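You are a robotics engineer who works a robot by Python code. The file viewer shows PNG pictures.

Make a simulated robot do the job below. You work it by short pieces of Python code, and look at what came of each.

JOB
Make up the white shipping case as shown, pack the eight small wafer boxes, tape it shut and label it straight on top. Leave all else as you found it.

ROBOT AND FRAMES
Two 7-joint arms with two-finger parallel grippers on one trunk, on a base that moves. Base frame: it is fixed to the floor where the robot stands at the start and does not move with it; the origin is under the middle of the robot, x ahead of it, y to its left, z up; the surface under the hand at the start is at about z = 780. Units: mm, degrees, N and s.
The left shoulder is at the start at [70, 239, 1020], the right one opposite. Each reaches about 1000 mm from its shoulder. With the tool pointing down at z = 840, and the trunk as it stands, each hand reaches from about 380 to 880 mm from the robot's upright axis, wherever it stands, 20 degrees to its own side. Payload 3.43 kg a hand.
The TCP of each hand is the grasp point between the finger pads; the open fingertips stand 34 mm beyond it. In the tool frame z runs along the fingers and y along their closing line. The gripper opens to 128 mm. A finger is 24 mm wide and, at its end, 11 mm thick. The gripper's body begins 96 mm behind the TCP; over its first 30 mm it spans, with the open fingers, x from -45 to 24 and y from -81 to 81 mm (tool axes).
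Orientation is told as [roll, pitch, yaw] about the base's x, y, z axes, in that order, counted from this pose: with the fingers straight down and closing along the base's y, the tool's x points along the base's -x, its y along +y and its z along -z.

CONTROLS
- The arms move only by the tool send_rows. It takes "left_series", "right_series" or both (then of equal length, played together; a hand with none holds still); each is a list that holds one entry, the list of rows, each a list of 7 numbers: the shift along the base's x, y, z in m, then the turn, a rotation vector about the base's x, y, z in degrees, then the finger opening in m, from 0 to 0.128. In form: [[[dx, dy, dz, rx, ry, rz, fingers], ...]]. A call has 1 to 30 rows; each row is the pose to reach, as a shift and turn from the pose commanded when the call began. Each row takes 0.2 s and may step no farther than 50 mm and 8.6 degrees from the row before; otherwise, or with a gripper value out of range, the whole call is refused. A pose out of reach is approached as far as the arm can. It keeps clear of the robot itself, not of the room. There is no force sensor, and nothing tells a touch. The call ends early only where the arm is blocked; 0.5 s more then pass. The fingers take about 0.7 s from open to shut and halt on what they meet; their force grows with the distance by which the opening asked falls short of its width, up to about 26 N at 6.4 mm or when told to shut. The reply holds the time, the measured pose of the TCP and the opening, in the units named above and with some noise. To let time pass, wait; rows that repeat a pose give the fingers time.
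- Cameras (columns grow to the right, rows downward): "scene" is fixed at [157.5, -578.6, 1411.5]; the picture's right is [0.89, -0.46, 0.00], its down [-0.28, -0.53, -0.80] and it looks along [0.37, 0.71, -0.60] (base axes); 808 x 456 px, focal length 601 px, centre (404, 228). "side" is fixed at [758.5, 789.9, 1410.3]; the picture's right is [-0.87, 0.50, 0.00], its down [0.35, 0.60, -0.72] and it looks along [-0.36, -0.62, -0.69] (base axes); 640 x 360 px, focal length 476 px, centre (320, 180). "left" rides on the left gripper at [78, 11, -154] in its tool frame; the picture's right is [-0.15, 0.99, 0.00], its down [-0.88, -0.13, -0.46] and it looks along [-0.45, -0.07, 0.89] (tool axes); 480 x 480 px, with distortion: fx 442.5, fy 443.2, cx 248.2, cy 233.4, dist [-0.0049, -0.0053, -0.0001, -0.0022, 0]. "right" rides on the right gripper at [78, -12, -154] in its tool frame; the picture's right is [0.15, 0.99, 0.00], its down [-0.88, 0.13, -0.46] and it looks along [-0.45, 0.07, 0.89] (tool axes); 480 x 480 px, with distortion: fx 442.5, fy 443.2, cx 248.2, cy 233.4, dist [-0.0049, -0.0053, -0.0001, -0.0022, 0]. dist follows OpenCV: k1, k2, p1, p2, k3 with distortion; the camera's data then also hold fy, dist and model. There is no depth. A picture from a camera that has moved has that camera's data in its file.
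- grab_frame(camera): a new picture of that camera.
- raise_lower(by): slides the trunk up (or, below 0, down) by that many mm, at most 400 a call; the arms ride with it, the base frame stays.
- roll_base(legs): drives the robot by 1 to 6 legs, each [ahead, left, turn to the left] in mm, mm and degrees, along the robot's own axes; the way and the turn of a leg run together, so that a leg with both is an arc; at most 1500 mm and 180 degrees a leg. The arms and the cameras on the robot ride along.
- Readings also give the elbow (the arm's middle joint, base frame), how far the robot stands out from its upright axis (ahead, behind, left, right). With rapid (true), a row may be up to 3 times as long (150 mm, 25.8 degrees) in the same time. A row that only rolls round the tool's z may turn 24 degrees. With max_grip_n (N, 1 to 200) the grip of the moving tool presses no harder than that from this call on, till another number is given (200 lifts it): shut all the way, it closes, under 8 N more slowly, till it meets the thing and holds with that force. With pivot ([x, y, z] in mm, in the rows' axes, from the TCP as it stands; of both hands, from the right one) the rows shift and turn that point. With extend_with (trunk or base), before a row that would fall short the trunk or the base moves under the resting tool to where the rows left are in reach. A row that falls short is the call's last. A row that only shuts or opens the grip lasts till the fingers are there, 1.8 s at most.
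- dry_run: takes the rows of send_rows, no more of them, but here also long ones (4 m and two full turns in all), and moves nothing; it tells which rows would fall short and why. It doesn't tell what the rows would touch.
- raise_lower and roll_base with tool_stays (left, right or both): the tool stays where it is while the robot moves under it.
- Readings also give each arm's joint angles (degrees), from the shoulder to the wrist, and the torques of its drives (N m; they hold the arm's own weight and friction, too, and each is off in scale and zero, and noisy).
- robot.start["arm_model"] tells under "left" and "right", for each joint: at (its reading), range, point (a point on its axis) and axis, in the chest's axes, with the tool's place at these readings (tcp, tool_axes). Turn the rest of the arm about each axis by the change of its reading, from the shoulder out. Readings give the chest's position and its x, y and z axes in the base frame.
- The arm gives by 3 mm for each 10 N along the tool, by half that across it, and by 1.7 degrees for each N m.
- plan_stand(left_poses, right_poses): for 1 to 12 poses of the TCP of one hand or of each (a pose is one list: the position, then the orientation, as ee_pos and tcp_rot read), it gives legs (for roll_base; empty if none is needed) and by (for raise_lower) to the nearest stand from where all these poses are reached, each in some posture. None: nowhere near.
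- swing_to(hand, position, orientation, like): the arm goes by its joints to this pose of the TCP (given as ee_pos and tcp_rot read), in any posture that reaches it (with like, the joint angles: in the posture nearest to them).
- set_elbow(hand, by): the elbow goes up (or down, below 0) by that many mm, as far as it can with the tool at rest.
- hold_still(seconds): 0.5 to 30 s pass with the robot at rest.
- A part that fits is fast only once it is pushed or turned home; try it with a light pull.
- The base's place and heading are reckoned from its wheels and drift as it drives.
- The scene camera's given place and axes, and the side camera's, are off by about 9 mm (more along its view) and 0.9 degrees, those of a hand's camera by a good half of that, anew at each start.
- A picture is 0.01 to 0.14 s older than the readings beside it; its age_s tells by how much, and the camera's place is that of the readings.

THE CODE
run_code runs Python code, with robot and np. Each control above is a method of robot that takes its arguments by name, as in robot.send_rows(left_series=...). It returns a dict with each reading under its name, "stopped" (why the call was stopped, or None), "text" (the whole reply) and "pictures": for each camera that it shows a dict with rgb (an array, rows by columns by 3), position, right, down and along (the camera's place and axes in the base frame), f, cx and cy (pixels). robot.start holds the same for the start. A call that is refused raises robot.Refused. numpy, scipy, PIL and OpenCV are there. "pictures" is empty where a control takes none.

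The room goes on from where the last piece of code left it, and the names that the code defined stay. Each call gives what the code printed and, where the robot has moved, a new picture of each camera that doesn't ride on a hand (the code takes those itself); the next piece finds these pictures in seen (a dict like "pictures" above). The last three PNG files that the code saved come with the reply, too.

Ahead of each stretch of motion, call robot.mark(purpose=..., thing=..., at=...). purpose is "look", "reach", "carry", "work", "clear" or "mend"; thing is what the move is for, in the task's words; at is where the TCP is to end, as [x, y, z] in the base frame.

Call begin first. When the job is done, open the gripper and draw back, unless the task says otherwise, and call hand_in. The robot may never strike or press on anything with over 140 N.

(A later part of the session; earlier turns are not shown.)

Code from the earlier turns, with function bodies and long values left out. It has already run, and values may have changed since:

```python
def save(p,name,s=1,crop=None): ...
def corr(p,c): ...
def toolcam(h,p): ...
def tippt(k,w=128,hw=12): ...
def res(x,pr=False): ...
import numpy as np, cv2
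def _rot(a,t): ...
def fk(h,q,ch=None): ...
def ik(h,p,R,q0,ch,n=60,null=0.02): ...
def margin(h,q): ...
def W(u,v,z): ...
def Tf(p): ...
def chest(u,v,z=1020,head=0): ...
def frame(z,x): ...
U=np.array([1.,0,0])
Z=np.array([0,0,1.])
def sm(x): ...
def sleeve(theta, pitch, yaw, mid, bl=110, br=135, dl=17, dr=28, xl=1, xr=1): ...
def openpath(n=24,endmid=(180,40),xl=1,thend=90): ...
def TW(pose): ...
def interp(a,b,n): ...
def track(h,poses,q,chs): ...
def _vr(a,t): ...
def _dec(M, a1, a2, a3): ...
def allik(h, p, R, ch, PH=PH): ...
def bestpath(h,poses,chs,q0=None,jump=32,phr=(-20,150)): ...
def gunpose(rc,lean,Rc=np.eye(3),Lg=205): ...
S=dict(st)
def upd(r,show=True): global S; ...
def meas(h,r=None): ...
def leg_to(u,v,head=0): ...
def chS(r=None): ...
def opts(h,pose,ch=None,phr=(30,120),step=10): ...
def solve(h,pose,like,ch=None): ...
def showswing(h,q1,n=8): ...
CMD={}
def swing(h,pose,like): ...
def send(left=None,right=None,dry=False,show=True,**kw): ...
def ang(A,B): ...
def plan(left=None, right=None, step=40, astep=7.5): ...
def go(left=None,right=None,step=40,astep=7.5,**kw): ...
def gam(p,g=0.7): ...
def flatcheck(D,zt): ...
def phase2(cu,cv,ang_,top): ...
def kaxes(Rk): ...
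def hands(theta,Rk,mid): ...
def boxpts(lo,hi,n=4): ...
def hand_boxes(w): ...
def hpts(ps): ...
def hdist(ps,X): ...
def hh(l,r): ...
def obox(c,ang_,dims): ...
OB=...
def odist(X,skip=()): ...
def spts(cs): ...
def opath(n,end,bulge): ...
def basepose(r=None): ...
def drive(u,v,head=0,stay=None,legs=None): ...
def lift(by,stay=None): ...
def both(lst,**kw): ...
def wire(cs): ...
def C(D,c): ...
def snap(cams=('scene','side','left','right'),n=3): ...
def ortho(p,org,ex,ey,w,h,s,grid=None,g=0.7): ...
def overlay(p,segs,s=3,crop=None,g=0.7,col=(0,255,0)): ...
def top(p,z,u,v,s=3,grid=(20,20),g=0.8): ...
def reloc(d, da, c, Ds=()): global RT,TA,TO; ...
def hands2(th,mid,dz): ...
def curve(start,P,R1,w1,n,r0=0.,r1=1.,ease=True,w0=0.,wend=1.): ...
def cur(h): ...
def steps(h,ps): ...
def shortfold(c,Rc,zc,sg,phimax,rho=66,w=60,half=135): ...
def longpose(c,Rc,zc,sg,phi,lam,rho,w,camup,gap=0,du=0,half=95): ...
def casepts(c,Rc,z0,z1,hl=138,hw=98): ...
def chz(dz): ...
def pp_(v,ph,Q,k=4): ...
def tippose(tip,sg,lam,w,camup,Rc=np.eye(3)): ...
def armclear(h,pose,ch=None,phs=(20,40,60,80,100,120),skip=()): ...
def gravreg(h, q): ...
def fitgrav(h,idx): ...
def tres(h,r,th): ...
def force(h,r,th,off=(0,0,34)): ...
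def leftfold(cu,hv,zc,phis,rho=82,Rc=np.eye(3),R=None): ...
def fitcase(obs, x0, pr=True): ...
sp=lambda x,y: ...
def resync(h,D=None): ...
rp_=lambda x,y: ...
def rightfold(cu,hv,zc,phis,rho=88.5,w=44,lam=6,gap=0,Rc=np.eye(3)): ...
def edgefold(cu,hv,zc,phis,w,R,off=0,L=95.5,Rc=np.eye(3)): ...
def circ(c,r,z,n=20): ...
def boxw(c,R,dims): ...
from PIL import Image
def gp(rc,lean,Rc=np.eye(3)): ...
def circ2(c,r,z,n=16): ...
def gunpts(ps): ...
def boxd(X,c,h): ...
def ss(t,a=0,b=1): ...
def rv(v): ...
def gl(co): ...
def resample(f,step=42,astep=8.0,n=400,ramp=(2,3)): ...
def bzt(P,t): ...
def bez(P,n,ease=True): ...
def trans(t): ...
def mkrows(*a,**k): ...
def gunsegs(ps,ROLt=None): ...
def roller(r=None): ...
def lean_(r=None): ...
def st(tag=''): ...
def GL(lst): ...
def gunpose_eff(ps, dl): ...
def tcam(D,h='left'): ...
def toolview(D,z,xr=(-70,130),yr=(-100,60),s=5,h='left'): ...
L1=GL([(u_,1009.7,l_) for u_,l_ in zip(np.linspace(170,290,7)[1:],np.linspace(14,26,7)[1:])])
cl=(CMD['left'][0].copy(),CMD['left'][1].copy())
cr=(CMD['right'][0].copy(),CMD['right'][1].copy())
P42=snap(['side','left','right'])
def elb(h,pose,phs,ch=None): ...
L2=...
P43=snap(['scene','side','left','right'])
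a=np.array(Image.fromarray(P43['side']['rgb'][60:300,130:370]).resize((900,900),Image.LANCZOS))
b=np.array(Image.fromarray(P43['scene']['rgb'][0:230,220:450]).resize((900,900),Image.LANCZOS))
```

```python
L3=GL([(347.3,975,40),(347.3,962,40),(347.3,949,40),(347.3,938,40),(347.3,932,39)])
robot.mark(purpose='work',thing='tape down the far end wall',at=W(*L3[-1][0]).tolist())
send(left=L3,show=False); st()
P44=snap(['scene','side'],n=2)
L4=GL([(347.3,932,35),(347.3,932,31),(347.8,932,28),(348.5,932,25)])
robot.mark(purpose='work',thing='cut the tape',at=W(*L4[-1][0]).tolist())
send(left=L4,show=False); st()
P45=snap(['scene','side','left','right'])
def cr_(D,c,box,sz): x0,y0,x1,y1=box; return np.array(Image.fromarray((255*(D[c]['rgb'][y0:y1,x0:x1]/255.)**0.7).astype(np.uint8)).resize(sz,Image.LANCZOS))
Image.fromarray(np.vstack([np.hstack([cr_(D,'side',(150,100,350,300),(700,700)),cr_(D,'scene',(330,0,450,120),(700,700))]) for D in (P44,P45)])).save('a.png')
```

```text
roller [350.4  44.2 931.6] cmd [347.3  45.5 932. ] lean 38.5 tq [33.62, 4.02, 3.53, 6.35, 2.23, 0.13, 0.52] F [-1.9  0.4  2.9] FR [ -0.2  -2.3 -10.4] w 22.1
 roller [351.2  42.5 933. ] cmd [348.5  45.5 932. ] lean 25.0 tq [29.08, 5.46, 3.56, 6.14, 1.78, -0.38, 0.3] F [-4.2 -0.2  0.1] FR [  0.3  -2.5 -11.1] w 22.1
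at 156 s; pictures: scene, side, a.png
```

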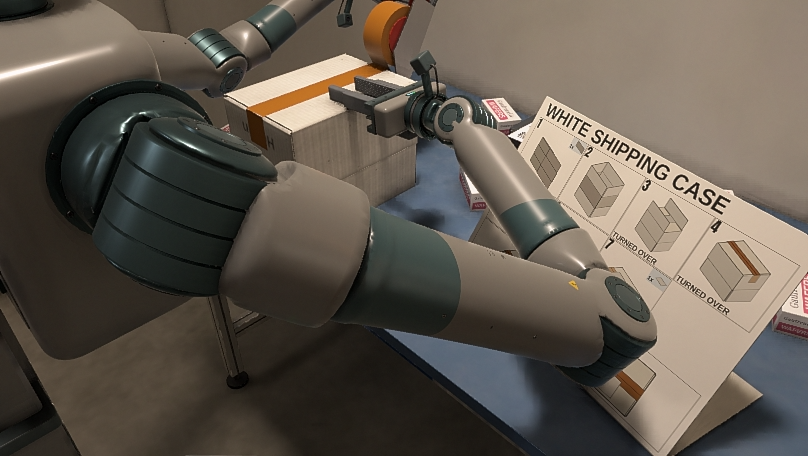

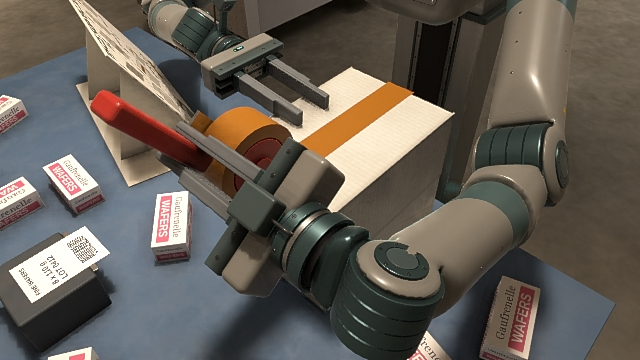

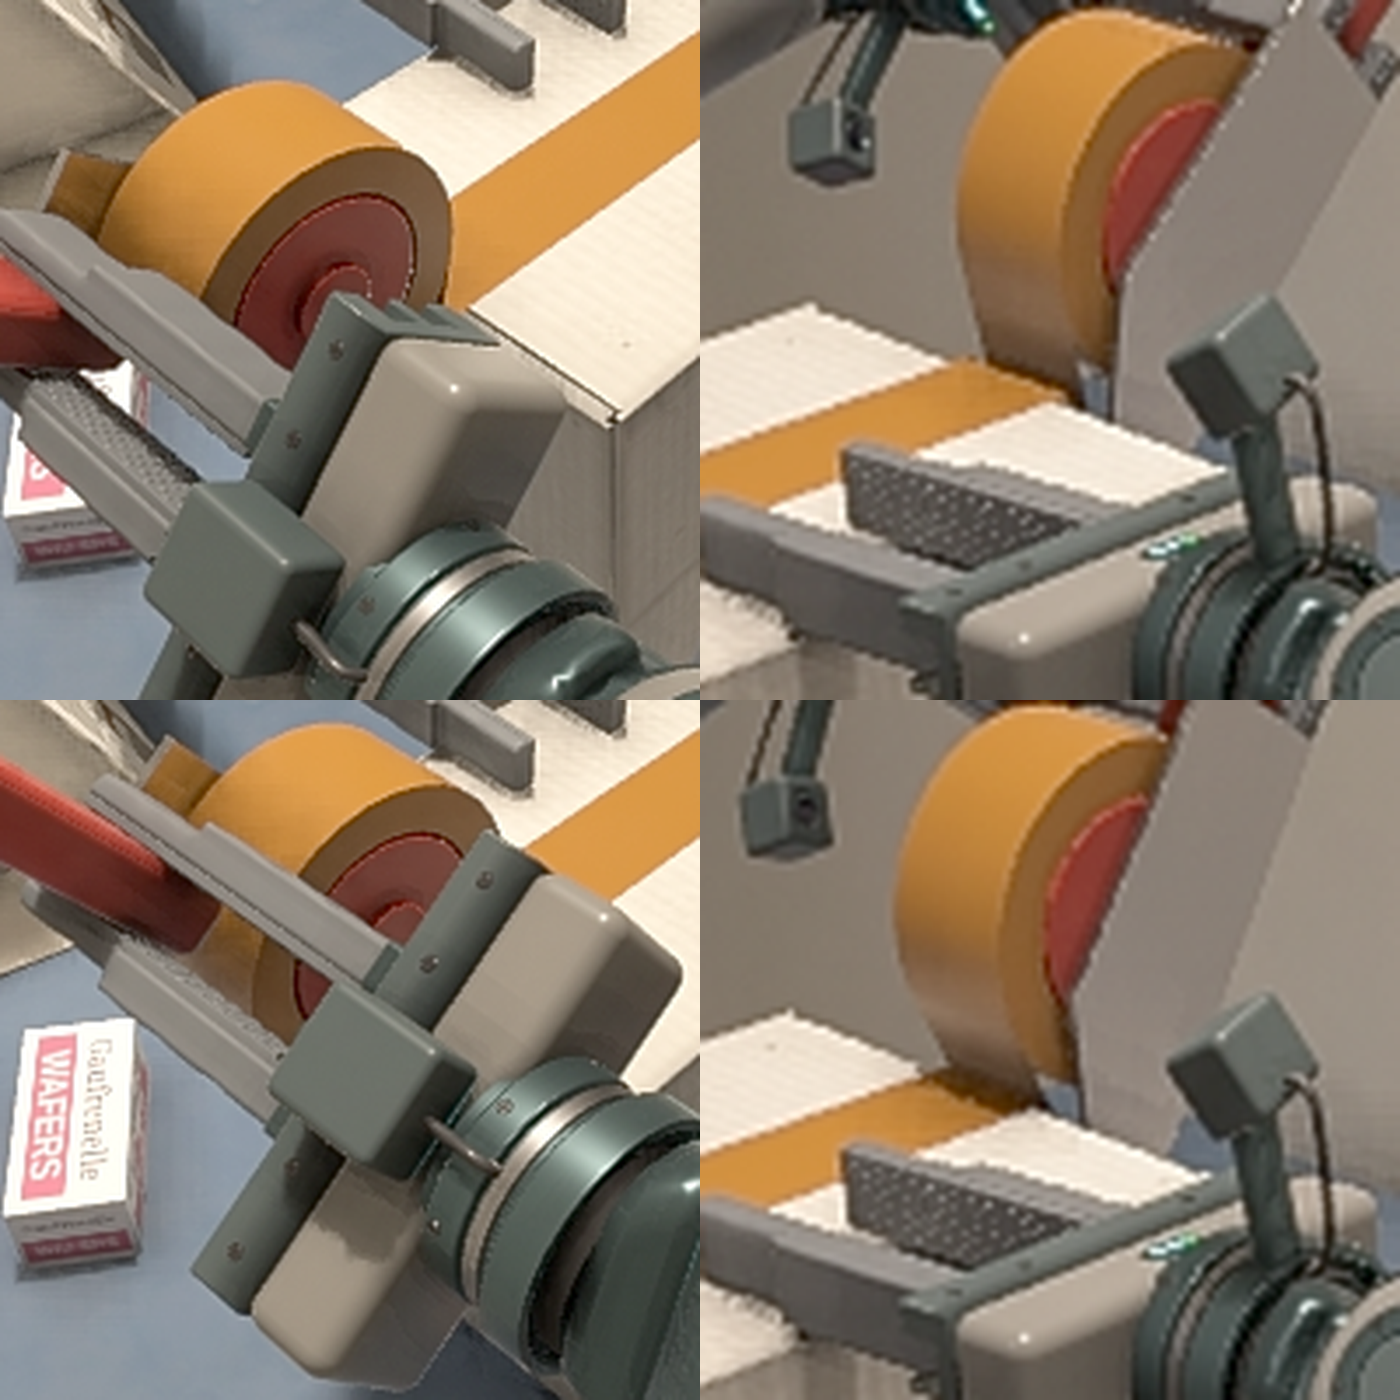

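```python
ims=[np.array(top(C(D,c),1000,(30,370),(-80,160),2.5)) for D,c in ((P44,'scene'),(P45,'scene'),(P45,'right'))]
Image.fromarray(np.hstack(ims)).save('a.png')
ims=[np.array(ortho(C(D,'scene'),np.array([280,17,1170.]),U,-Z,220,260,3.5,grid=(20,20),g=0.7)) for D in (P44,P45)]
Image.fromarray(np.hstack(ims)).save('b.png')
Image.fromarray(toolview(P45,-10)).save('c.png')
```

```text
at 156 s; pictures: a.png, b.png, c.png
```

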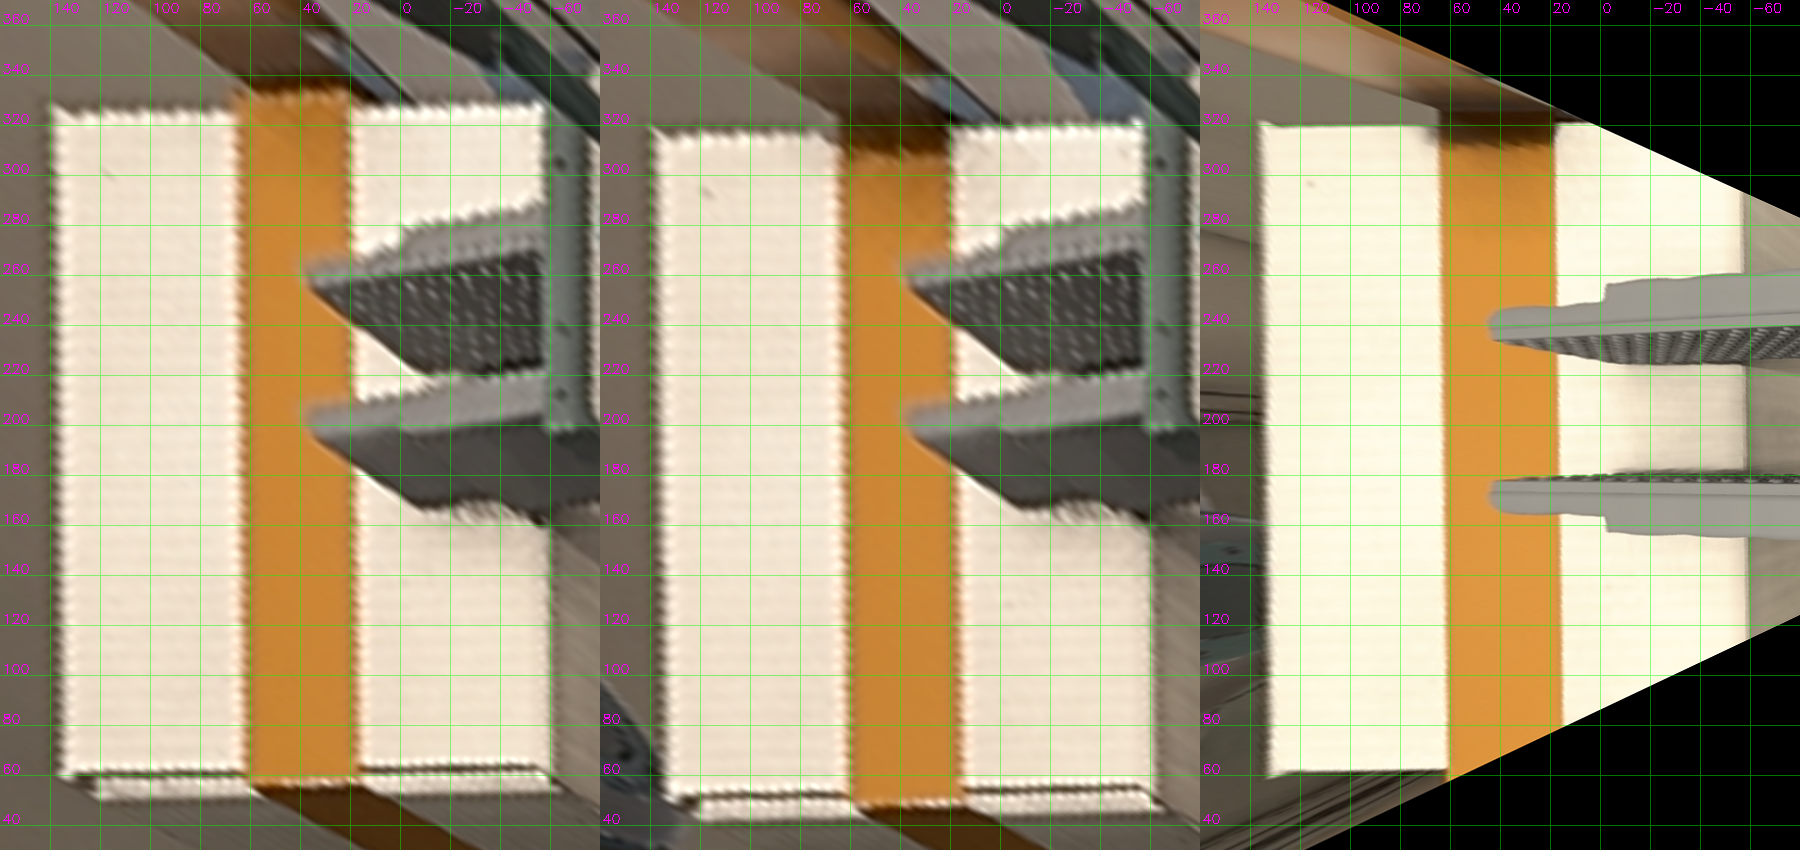

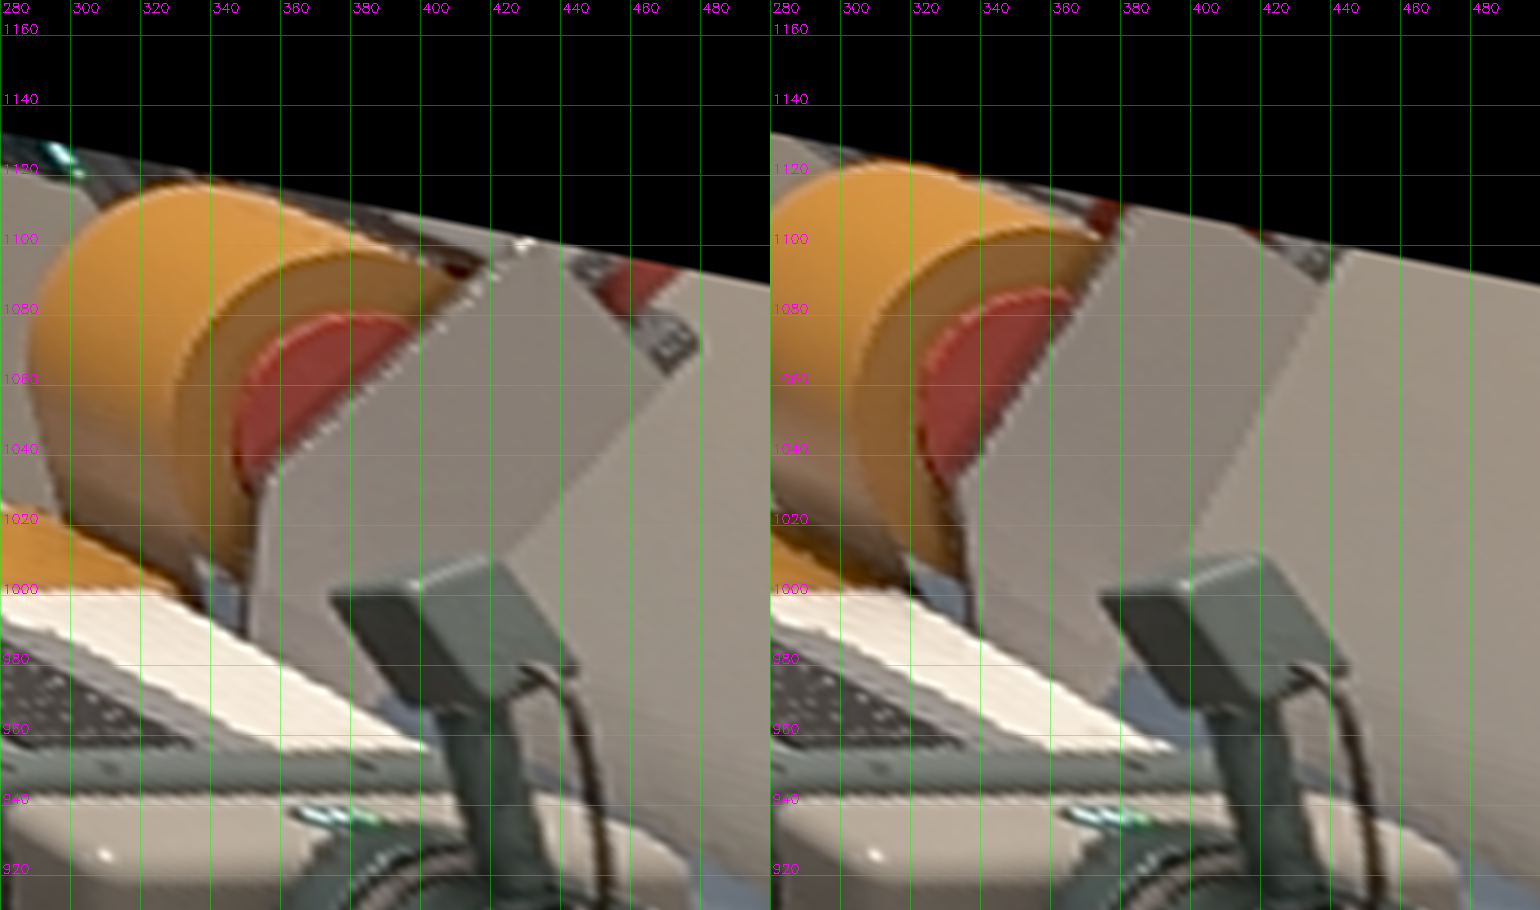

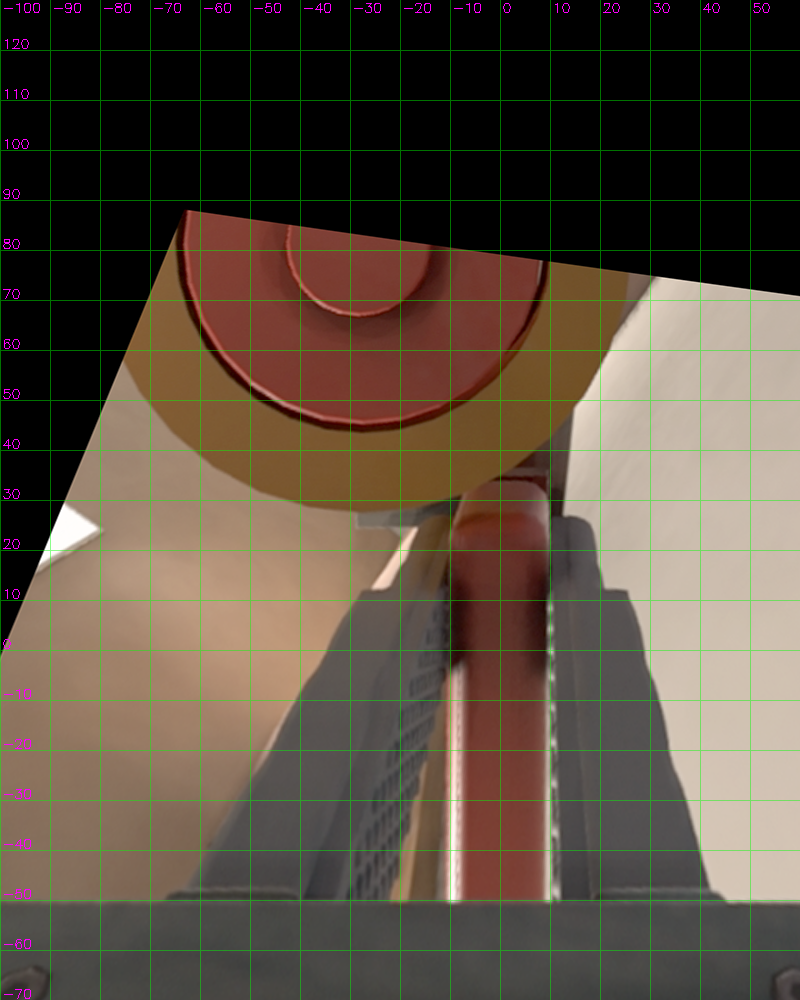

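```python
L5=GL([(358,933,25),(374,938,23),(388,955,20),(396,985,15)])
robot.mark(purpose='clear',thing='tape gun off the wall',at=W(*L5[-1][0]).tolist())
d=send(left=L5,dry=True)
send(left=L5,show=False); st()
P46=snap(['scene','side','right'])
Image.fromarray(np.hstack([cr_(P46,'side',(130,100,370,340),(900,900)),cr_(P46,'scene',(330,0,480,150),(900,900))])).save('a.png')
```

```text
every row is in reach
 roller [398.4  45.5 985.3] cmd [396.   45.5 985. ] lean 15.1 tq [33.57, 4.3, 4.57, 5.95, 2.21, 1.08, 0.14] F [-0.1 -0.   3.6] FR [ -0.8  -3.3 -10.7] w 22.1
at 157 s; pictures: scene, side, a.png
```

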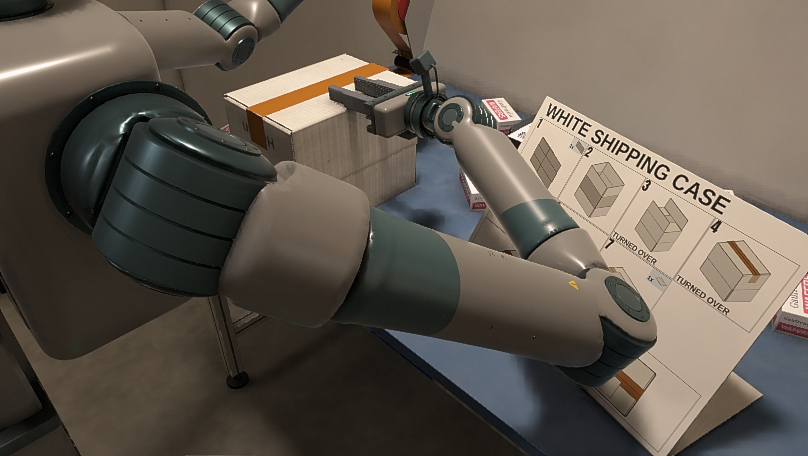

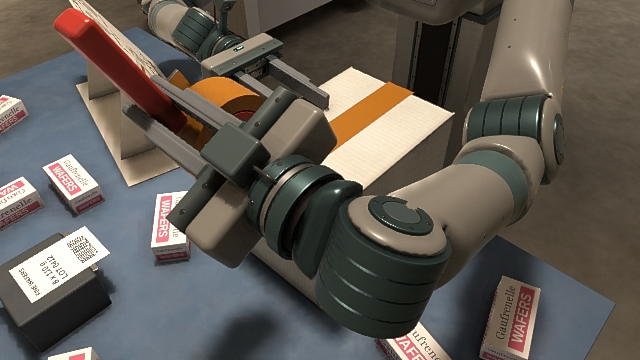

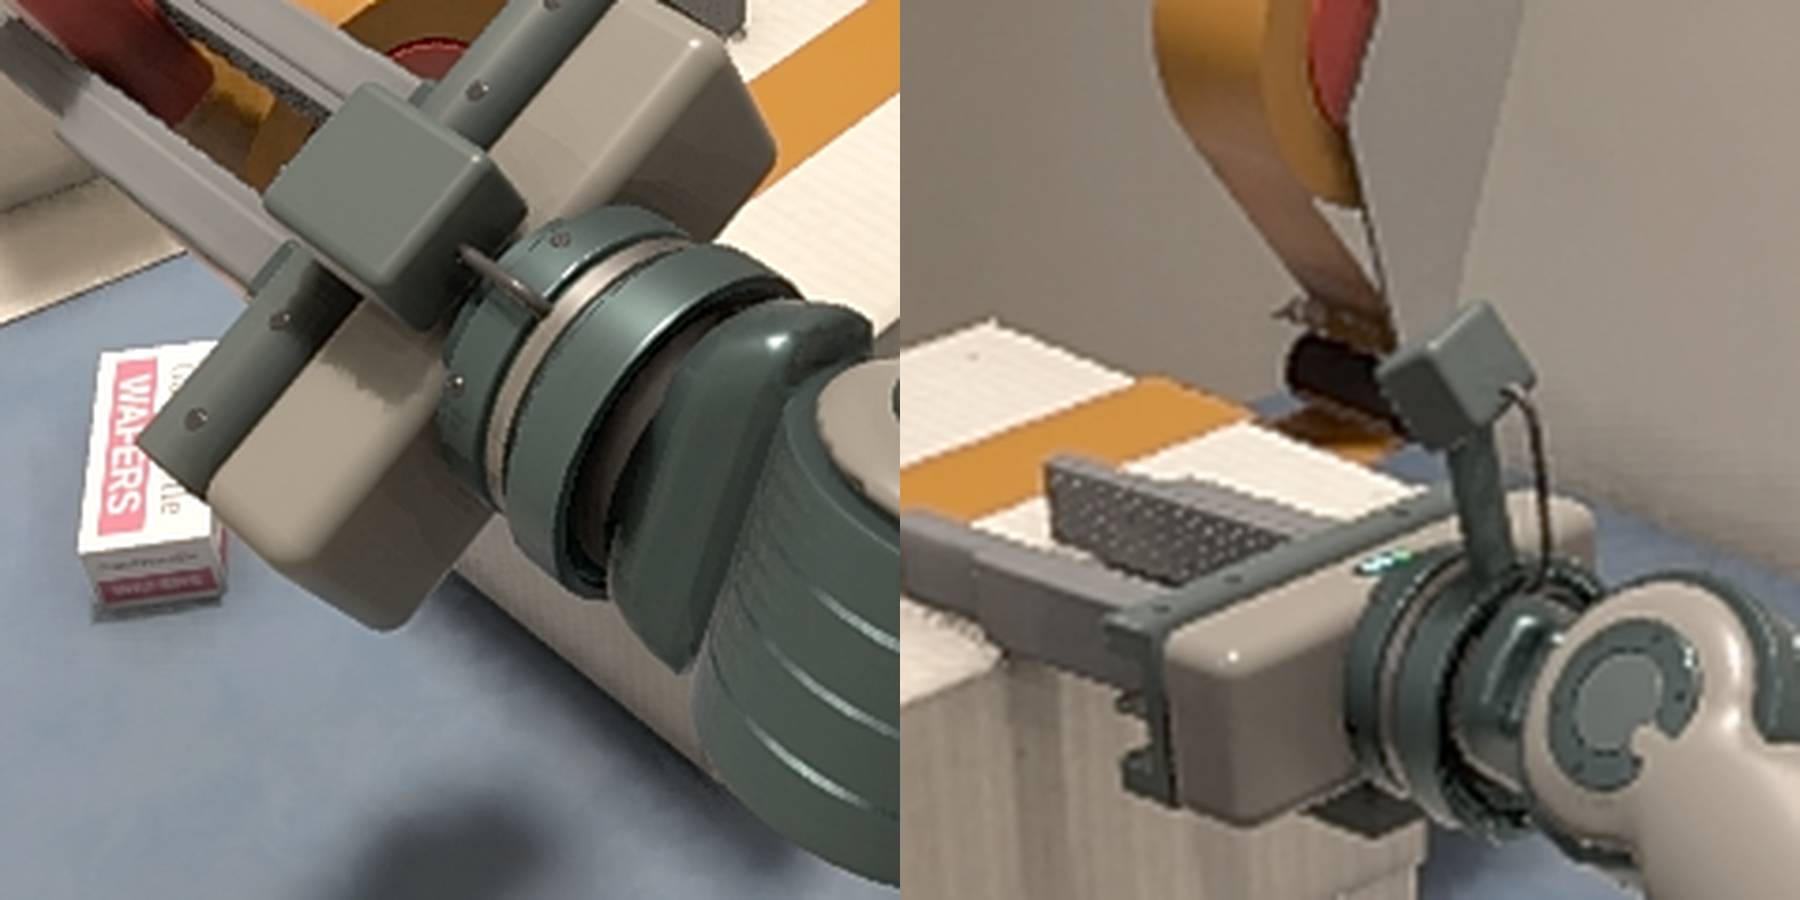

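```python
P46b=snap(['scene','side','left','right'],n=6)
ims=[np.array(ortho(C(P46b,'scene'),np.array([300,v_,1060.]),U,-Z,140,140,6.5,grid=(10,10),g=0.7)) for v_ in (20,68)]
Image.fromarray(np.hstack(ims)).save('a.png')
ps=meas('left'); rc=roller()
segs=[]
for za in (997,965,932):
    for v_ in (18,66):
        segs.append((np.array([328-6,v_,za]),np.array([rc[0]-6+(0 if za>990 else 6),v_+3,rc[2]-11])))
Image.fromarray(np.array(overlay(C(P46b,'scene'),segs,16,(360,40,430,100)))).save('b.png')
save(P46b['scene'],'c.png',16,(360,40,430,100))
```

```text
at 157 s; pictures: a.png, b.png, c.png
```

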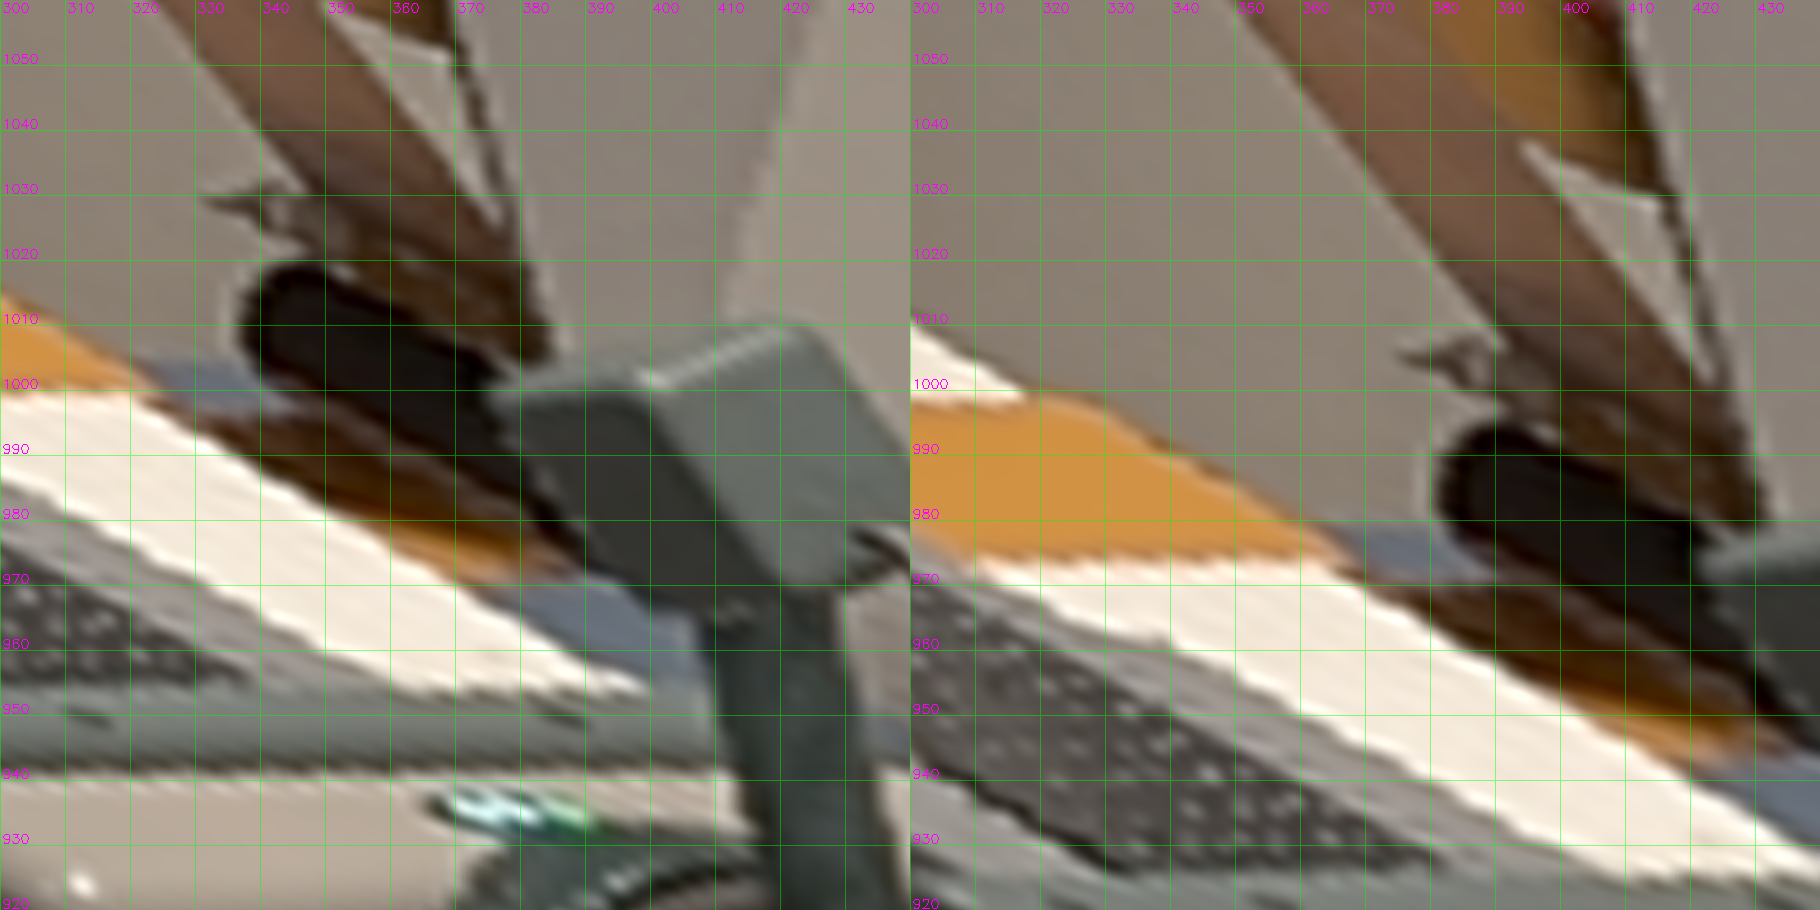

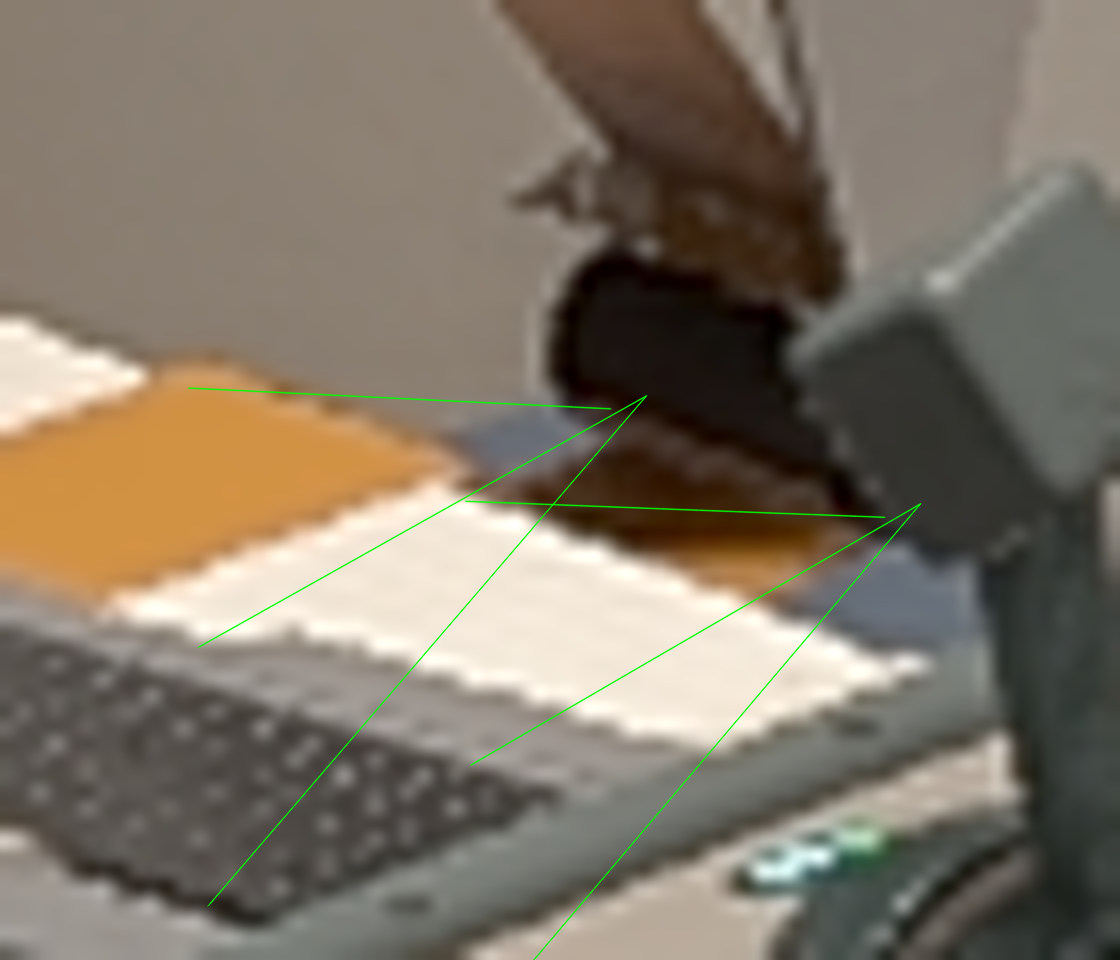

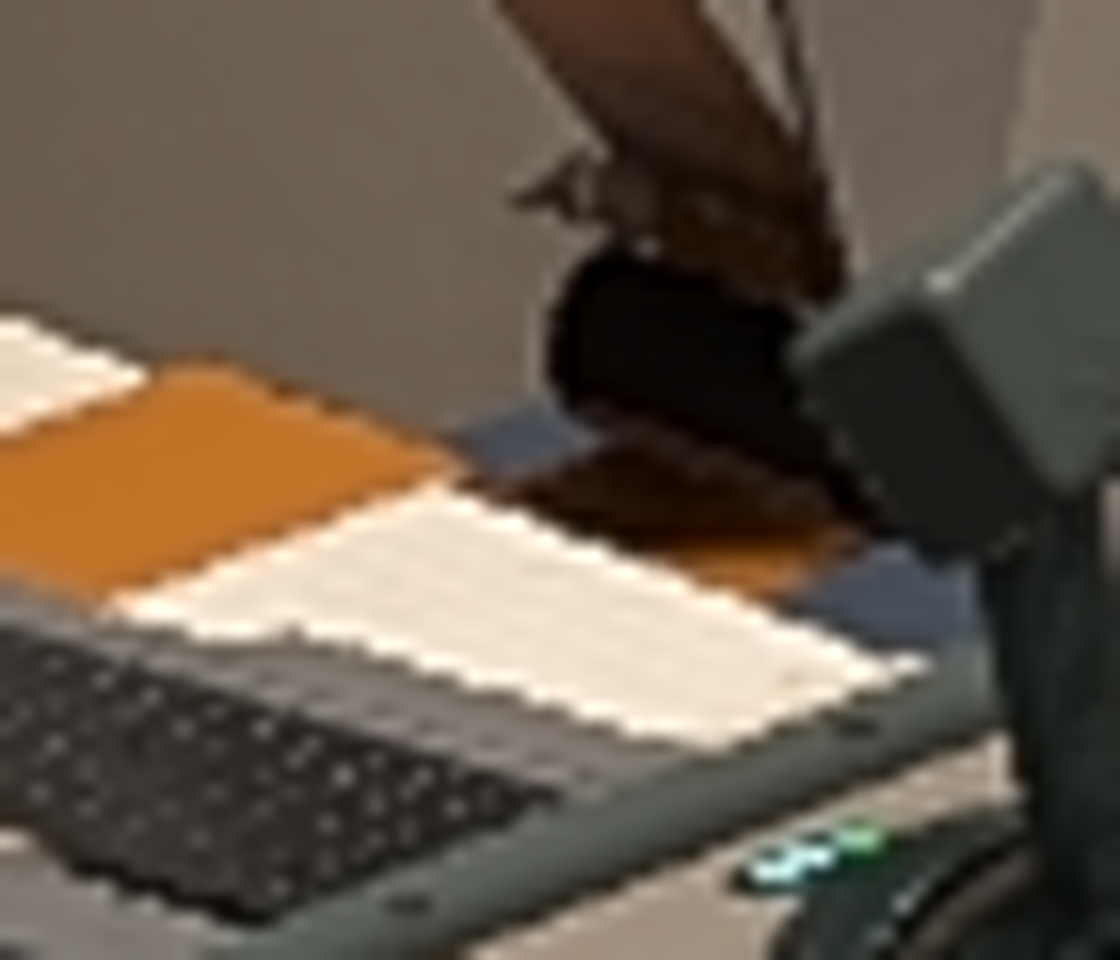

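```python
sv=41.5
pr,Rr_=CMD['right']; pr=pr.copy()
L6=GL([(384,982,21),(368,978,28),(353,975,35),(343,973,41),(337,972,42),(334.5,968,42),(334.3,960,42),(334.3,951,42),(334.3,944,42),(334.3,940,41)])
Rr=[(pr+[0,0,-3*min(1,(i+1)/3)],Rr_,44) for i in range(len(L6))]
robot.mark(purpose='mend',thing='tape leg on the far end wall',at=W(*L6[-1][0]).tolist())
send(left=L6,right=Rr,show=False); st()
P47=snap(['scene','side','right'])
Image.fromarray(np.hstack([np.array(top(C(P47,'right'),1000,(30,370),(-80,160),2.5)),np.array(ortho(C(P47,'scene'),np.array([280,17,1130.]),U,-Z,200,212.5,4,grid=(20,20),g=0.7))])).save('a.png')
```

```text
!! off left [ 3.9 -1.2  2.7] 0.9
!! off right [0.9 0.6 7.1] 1.3
 roller [340.1  39.7 941.2] cmd [334.3  41.5 940. ] lean 40.3 tq [31.56, 4.95, 3.89, 6.71, 2.23, -0.31, 0.8] F [-4.   1.1  2.3] FR [ -1.3  -4.7 -15.8] w 22.2
at 160 s; pictures: scene, side, a.png
```

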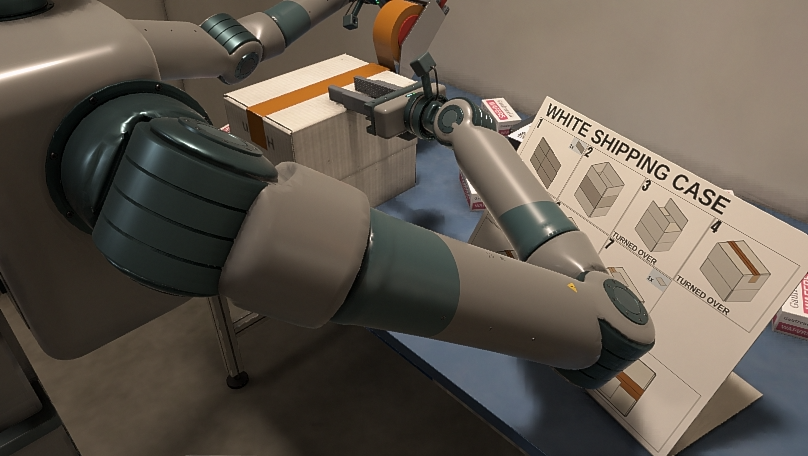

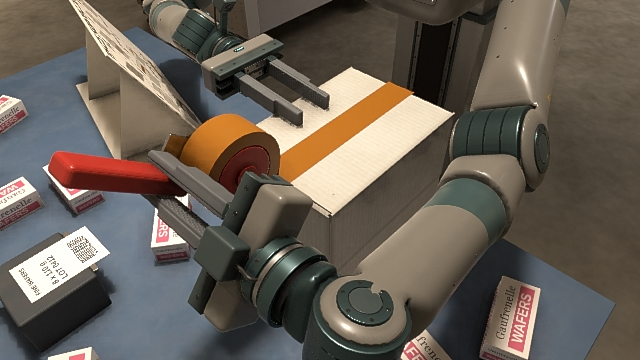

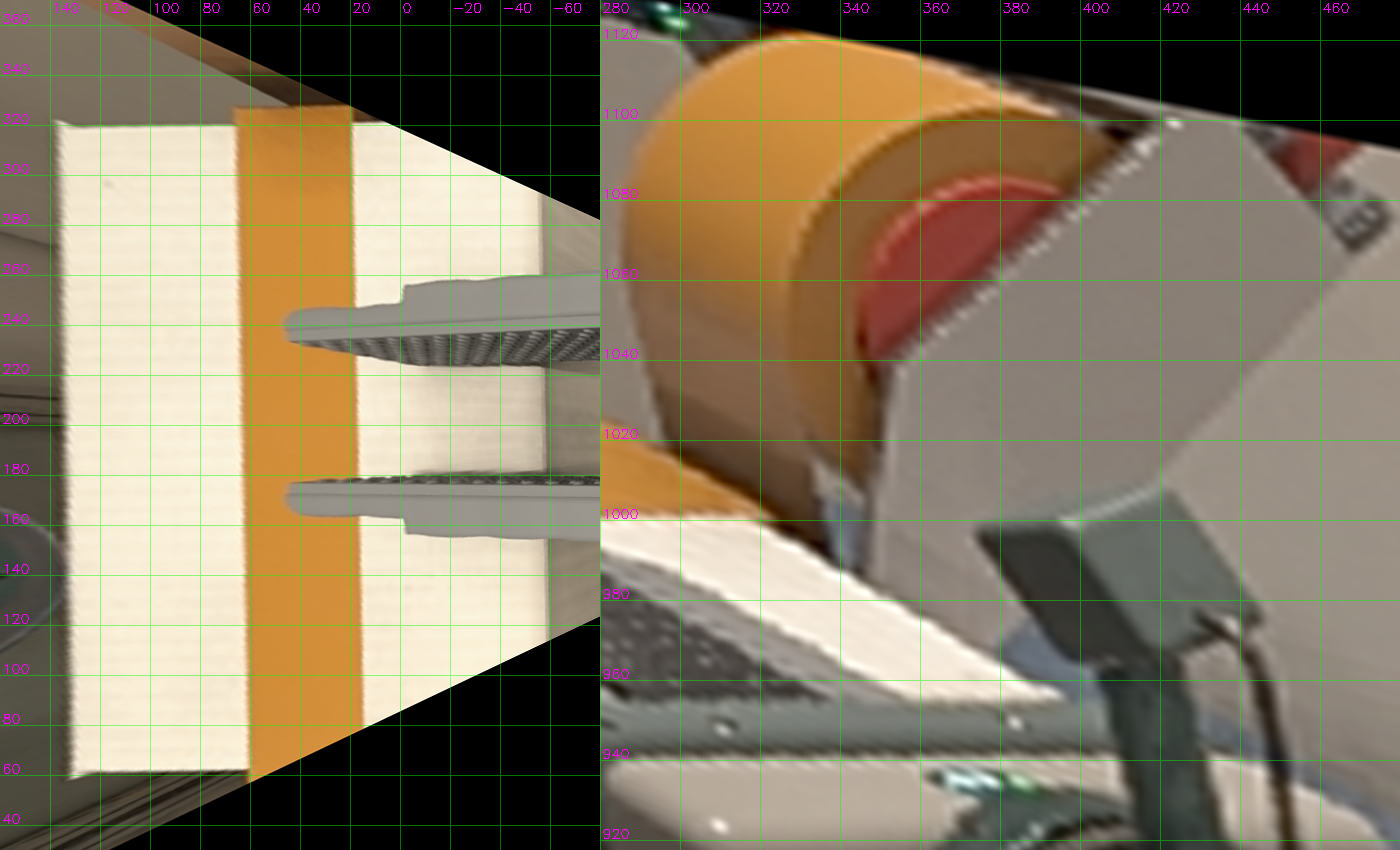

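```python
L7=GL([(334.3,940,36),(334.3,940.5,32),(334.6,942,29),(335.4,944.5,26),(336.2,947,23)])
robot.mark(purpose='work',thing='cut the tape',at=W(*L7[-1][0]).tolist())
send(left=L7,show=False); st()
P48=snap(['scene','side','right'])
Image.fromarray(np.hstack([np.array(top(C(P48,'right'),1000,(30,370),(-80,160),2.5)),np.array(ortho(C(P48,'scene'),np.array([280,17,1130.]),U,-Z,200,212.5,4,grid=(20,20),g=0.7))])).save('a.png')
```

```text
roller [342.3  39.7 948.4] cmd [336.2  41.5 947. ] lean 21.9 tq [27.87, 6.15, 4.28, 6.33, 2.22, -0.39, 0.79] F [-5.4  0.4  0.9] FR [ -0.4  -3.  -16.1] w 22.7
at 161 s; pictures: scene, side, a.png
```

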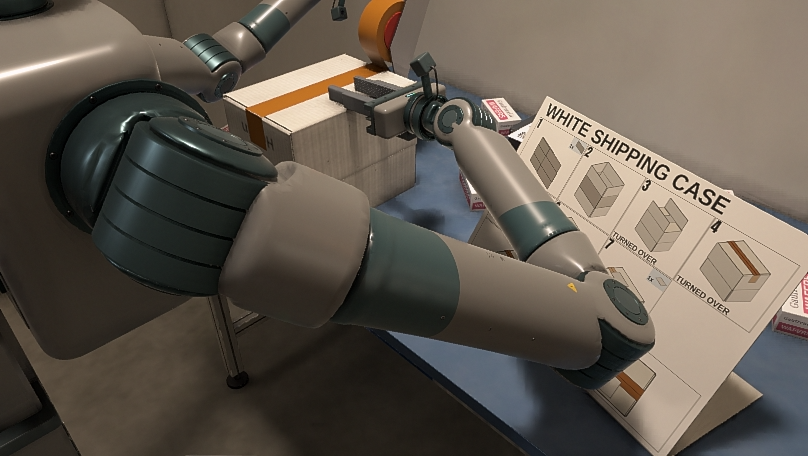

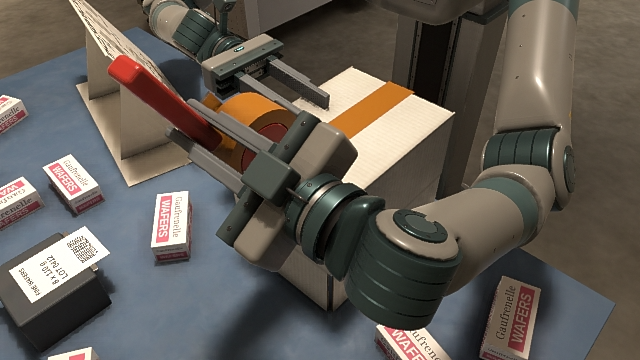

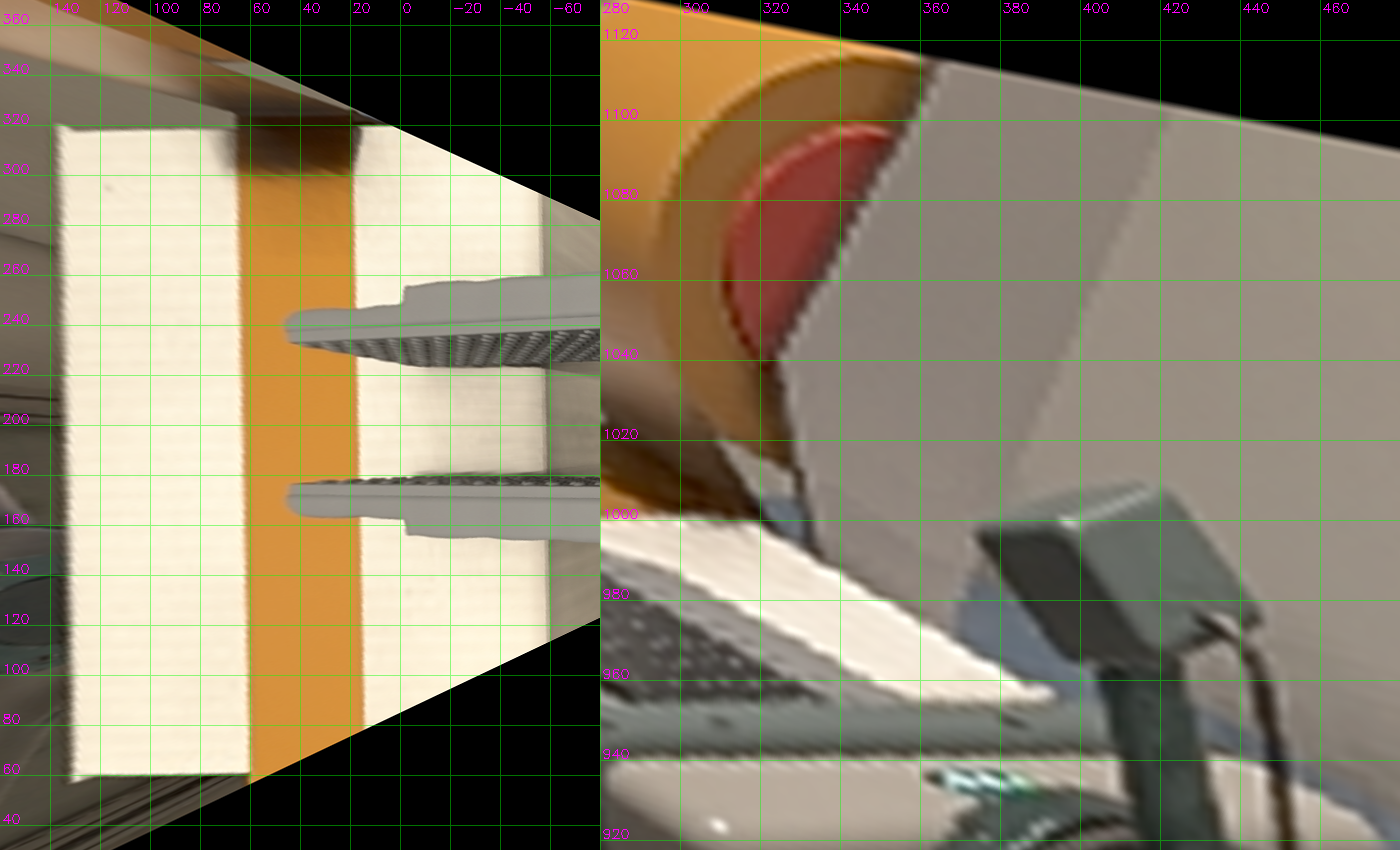

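```python
send(left=GL([(336.2,950.5,22.5),(336.2,953.5,22)]),show=False); st()
L8=GL([(346,955,22),(362,962,21),(378,978,18),(388,1000,14)])
robot.mark(purpose='clear',thing='tape gun off the wall',at=W(*L8[-1][0]).tolist())
send(left=L8,show=False); st()
P49=snap(['scene','side','right'])
Image.fromarray(np.hstack([cr_(P49,'side',(130,100,370,340),(900,900)),cr_(P49,'scene',(340,10,440,110),(900,900))])).save('a.png')
```

```text
roller [338.6  40.6 953.3] cmd [336.2  41.5 953.5] lean 21.5 tq [31.16, 6.02, 5.31, 6.21, 2.42, 0.7, 0.53] F [-2.1 -0.1  3.7] FR [ -0.5  -4.  -15.6] w 22.7
 roller [ 390.5   40.3 1001.4] cmd [ 388.    41.5 1000. ] lean 14.0 tq [33.37, 4.36, 4.5, 5.73, 1.98, 1.23, 0.12] F [ 0.3 -0.5  3.2] FR [ -1.3  -5.2 -14.9] w 22.0
at 164 s; pictures: scene, side, a.png
```

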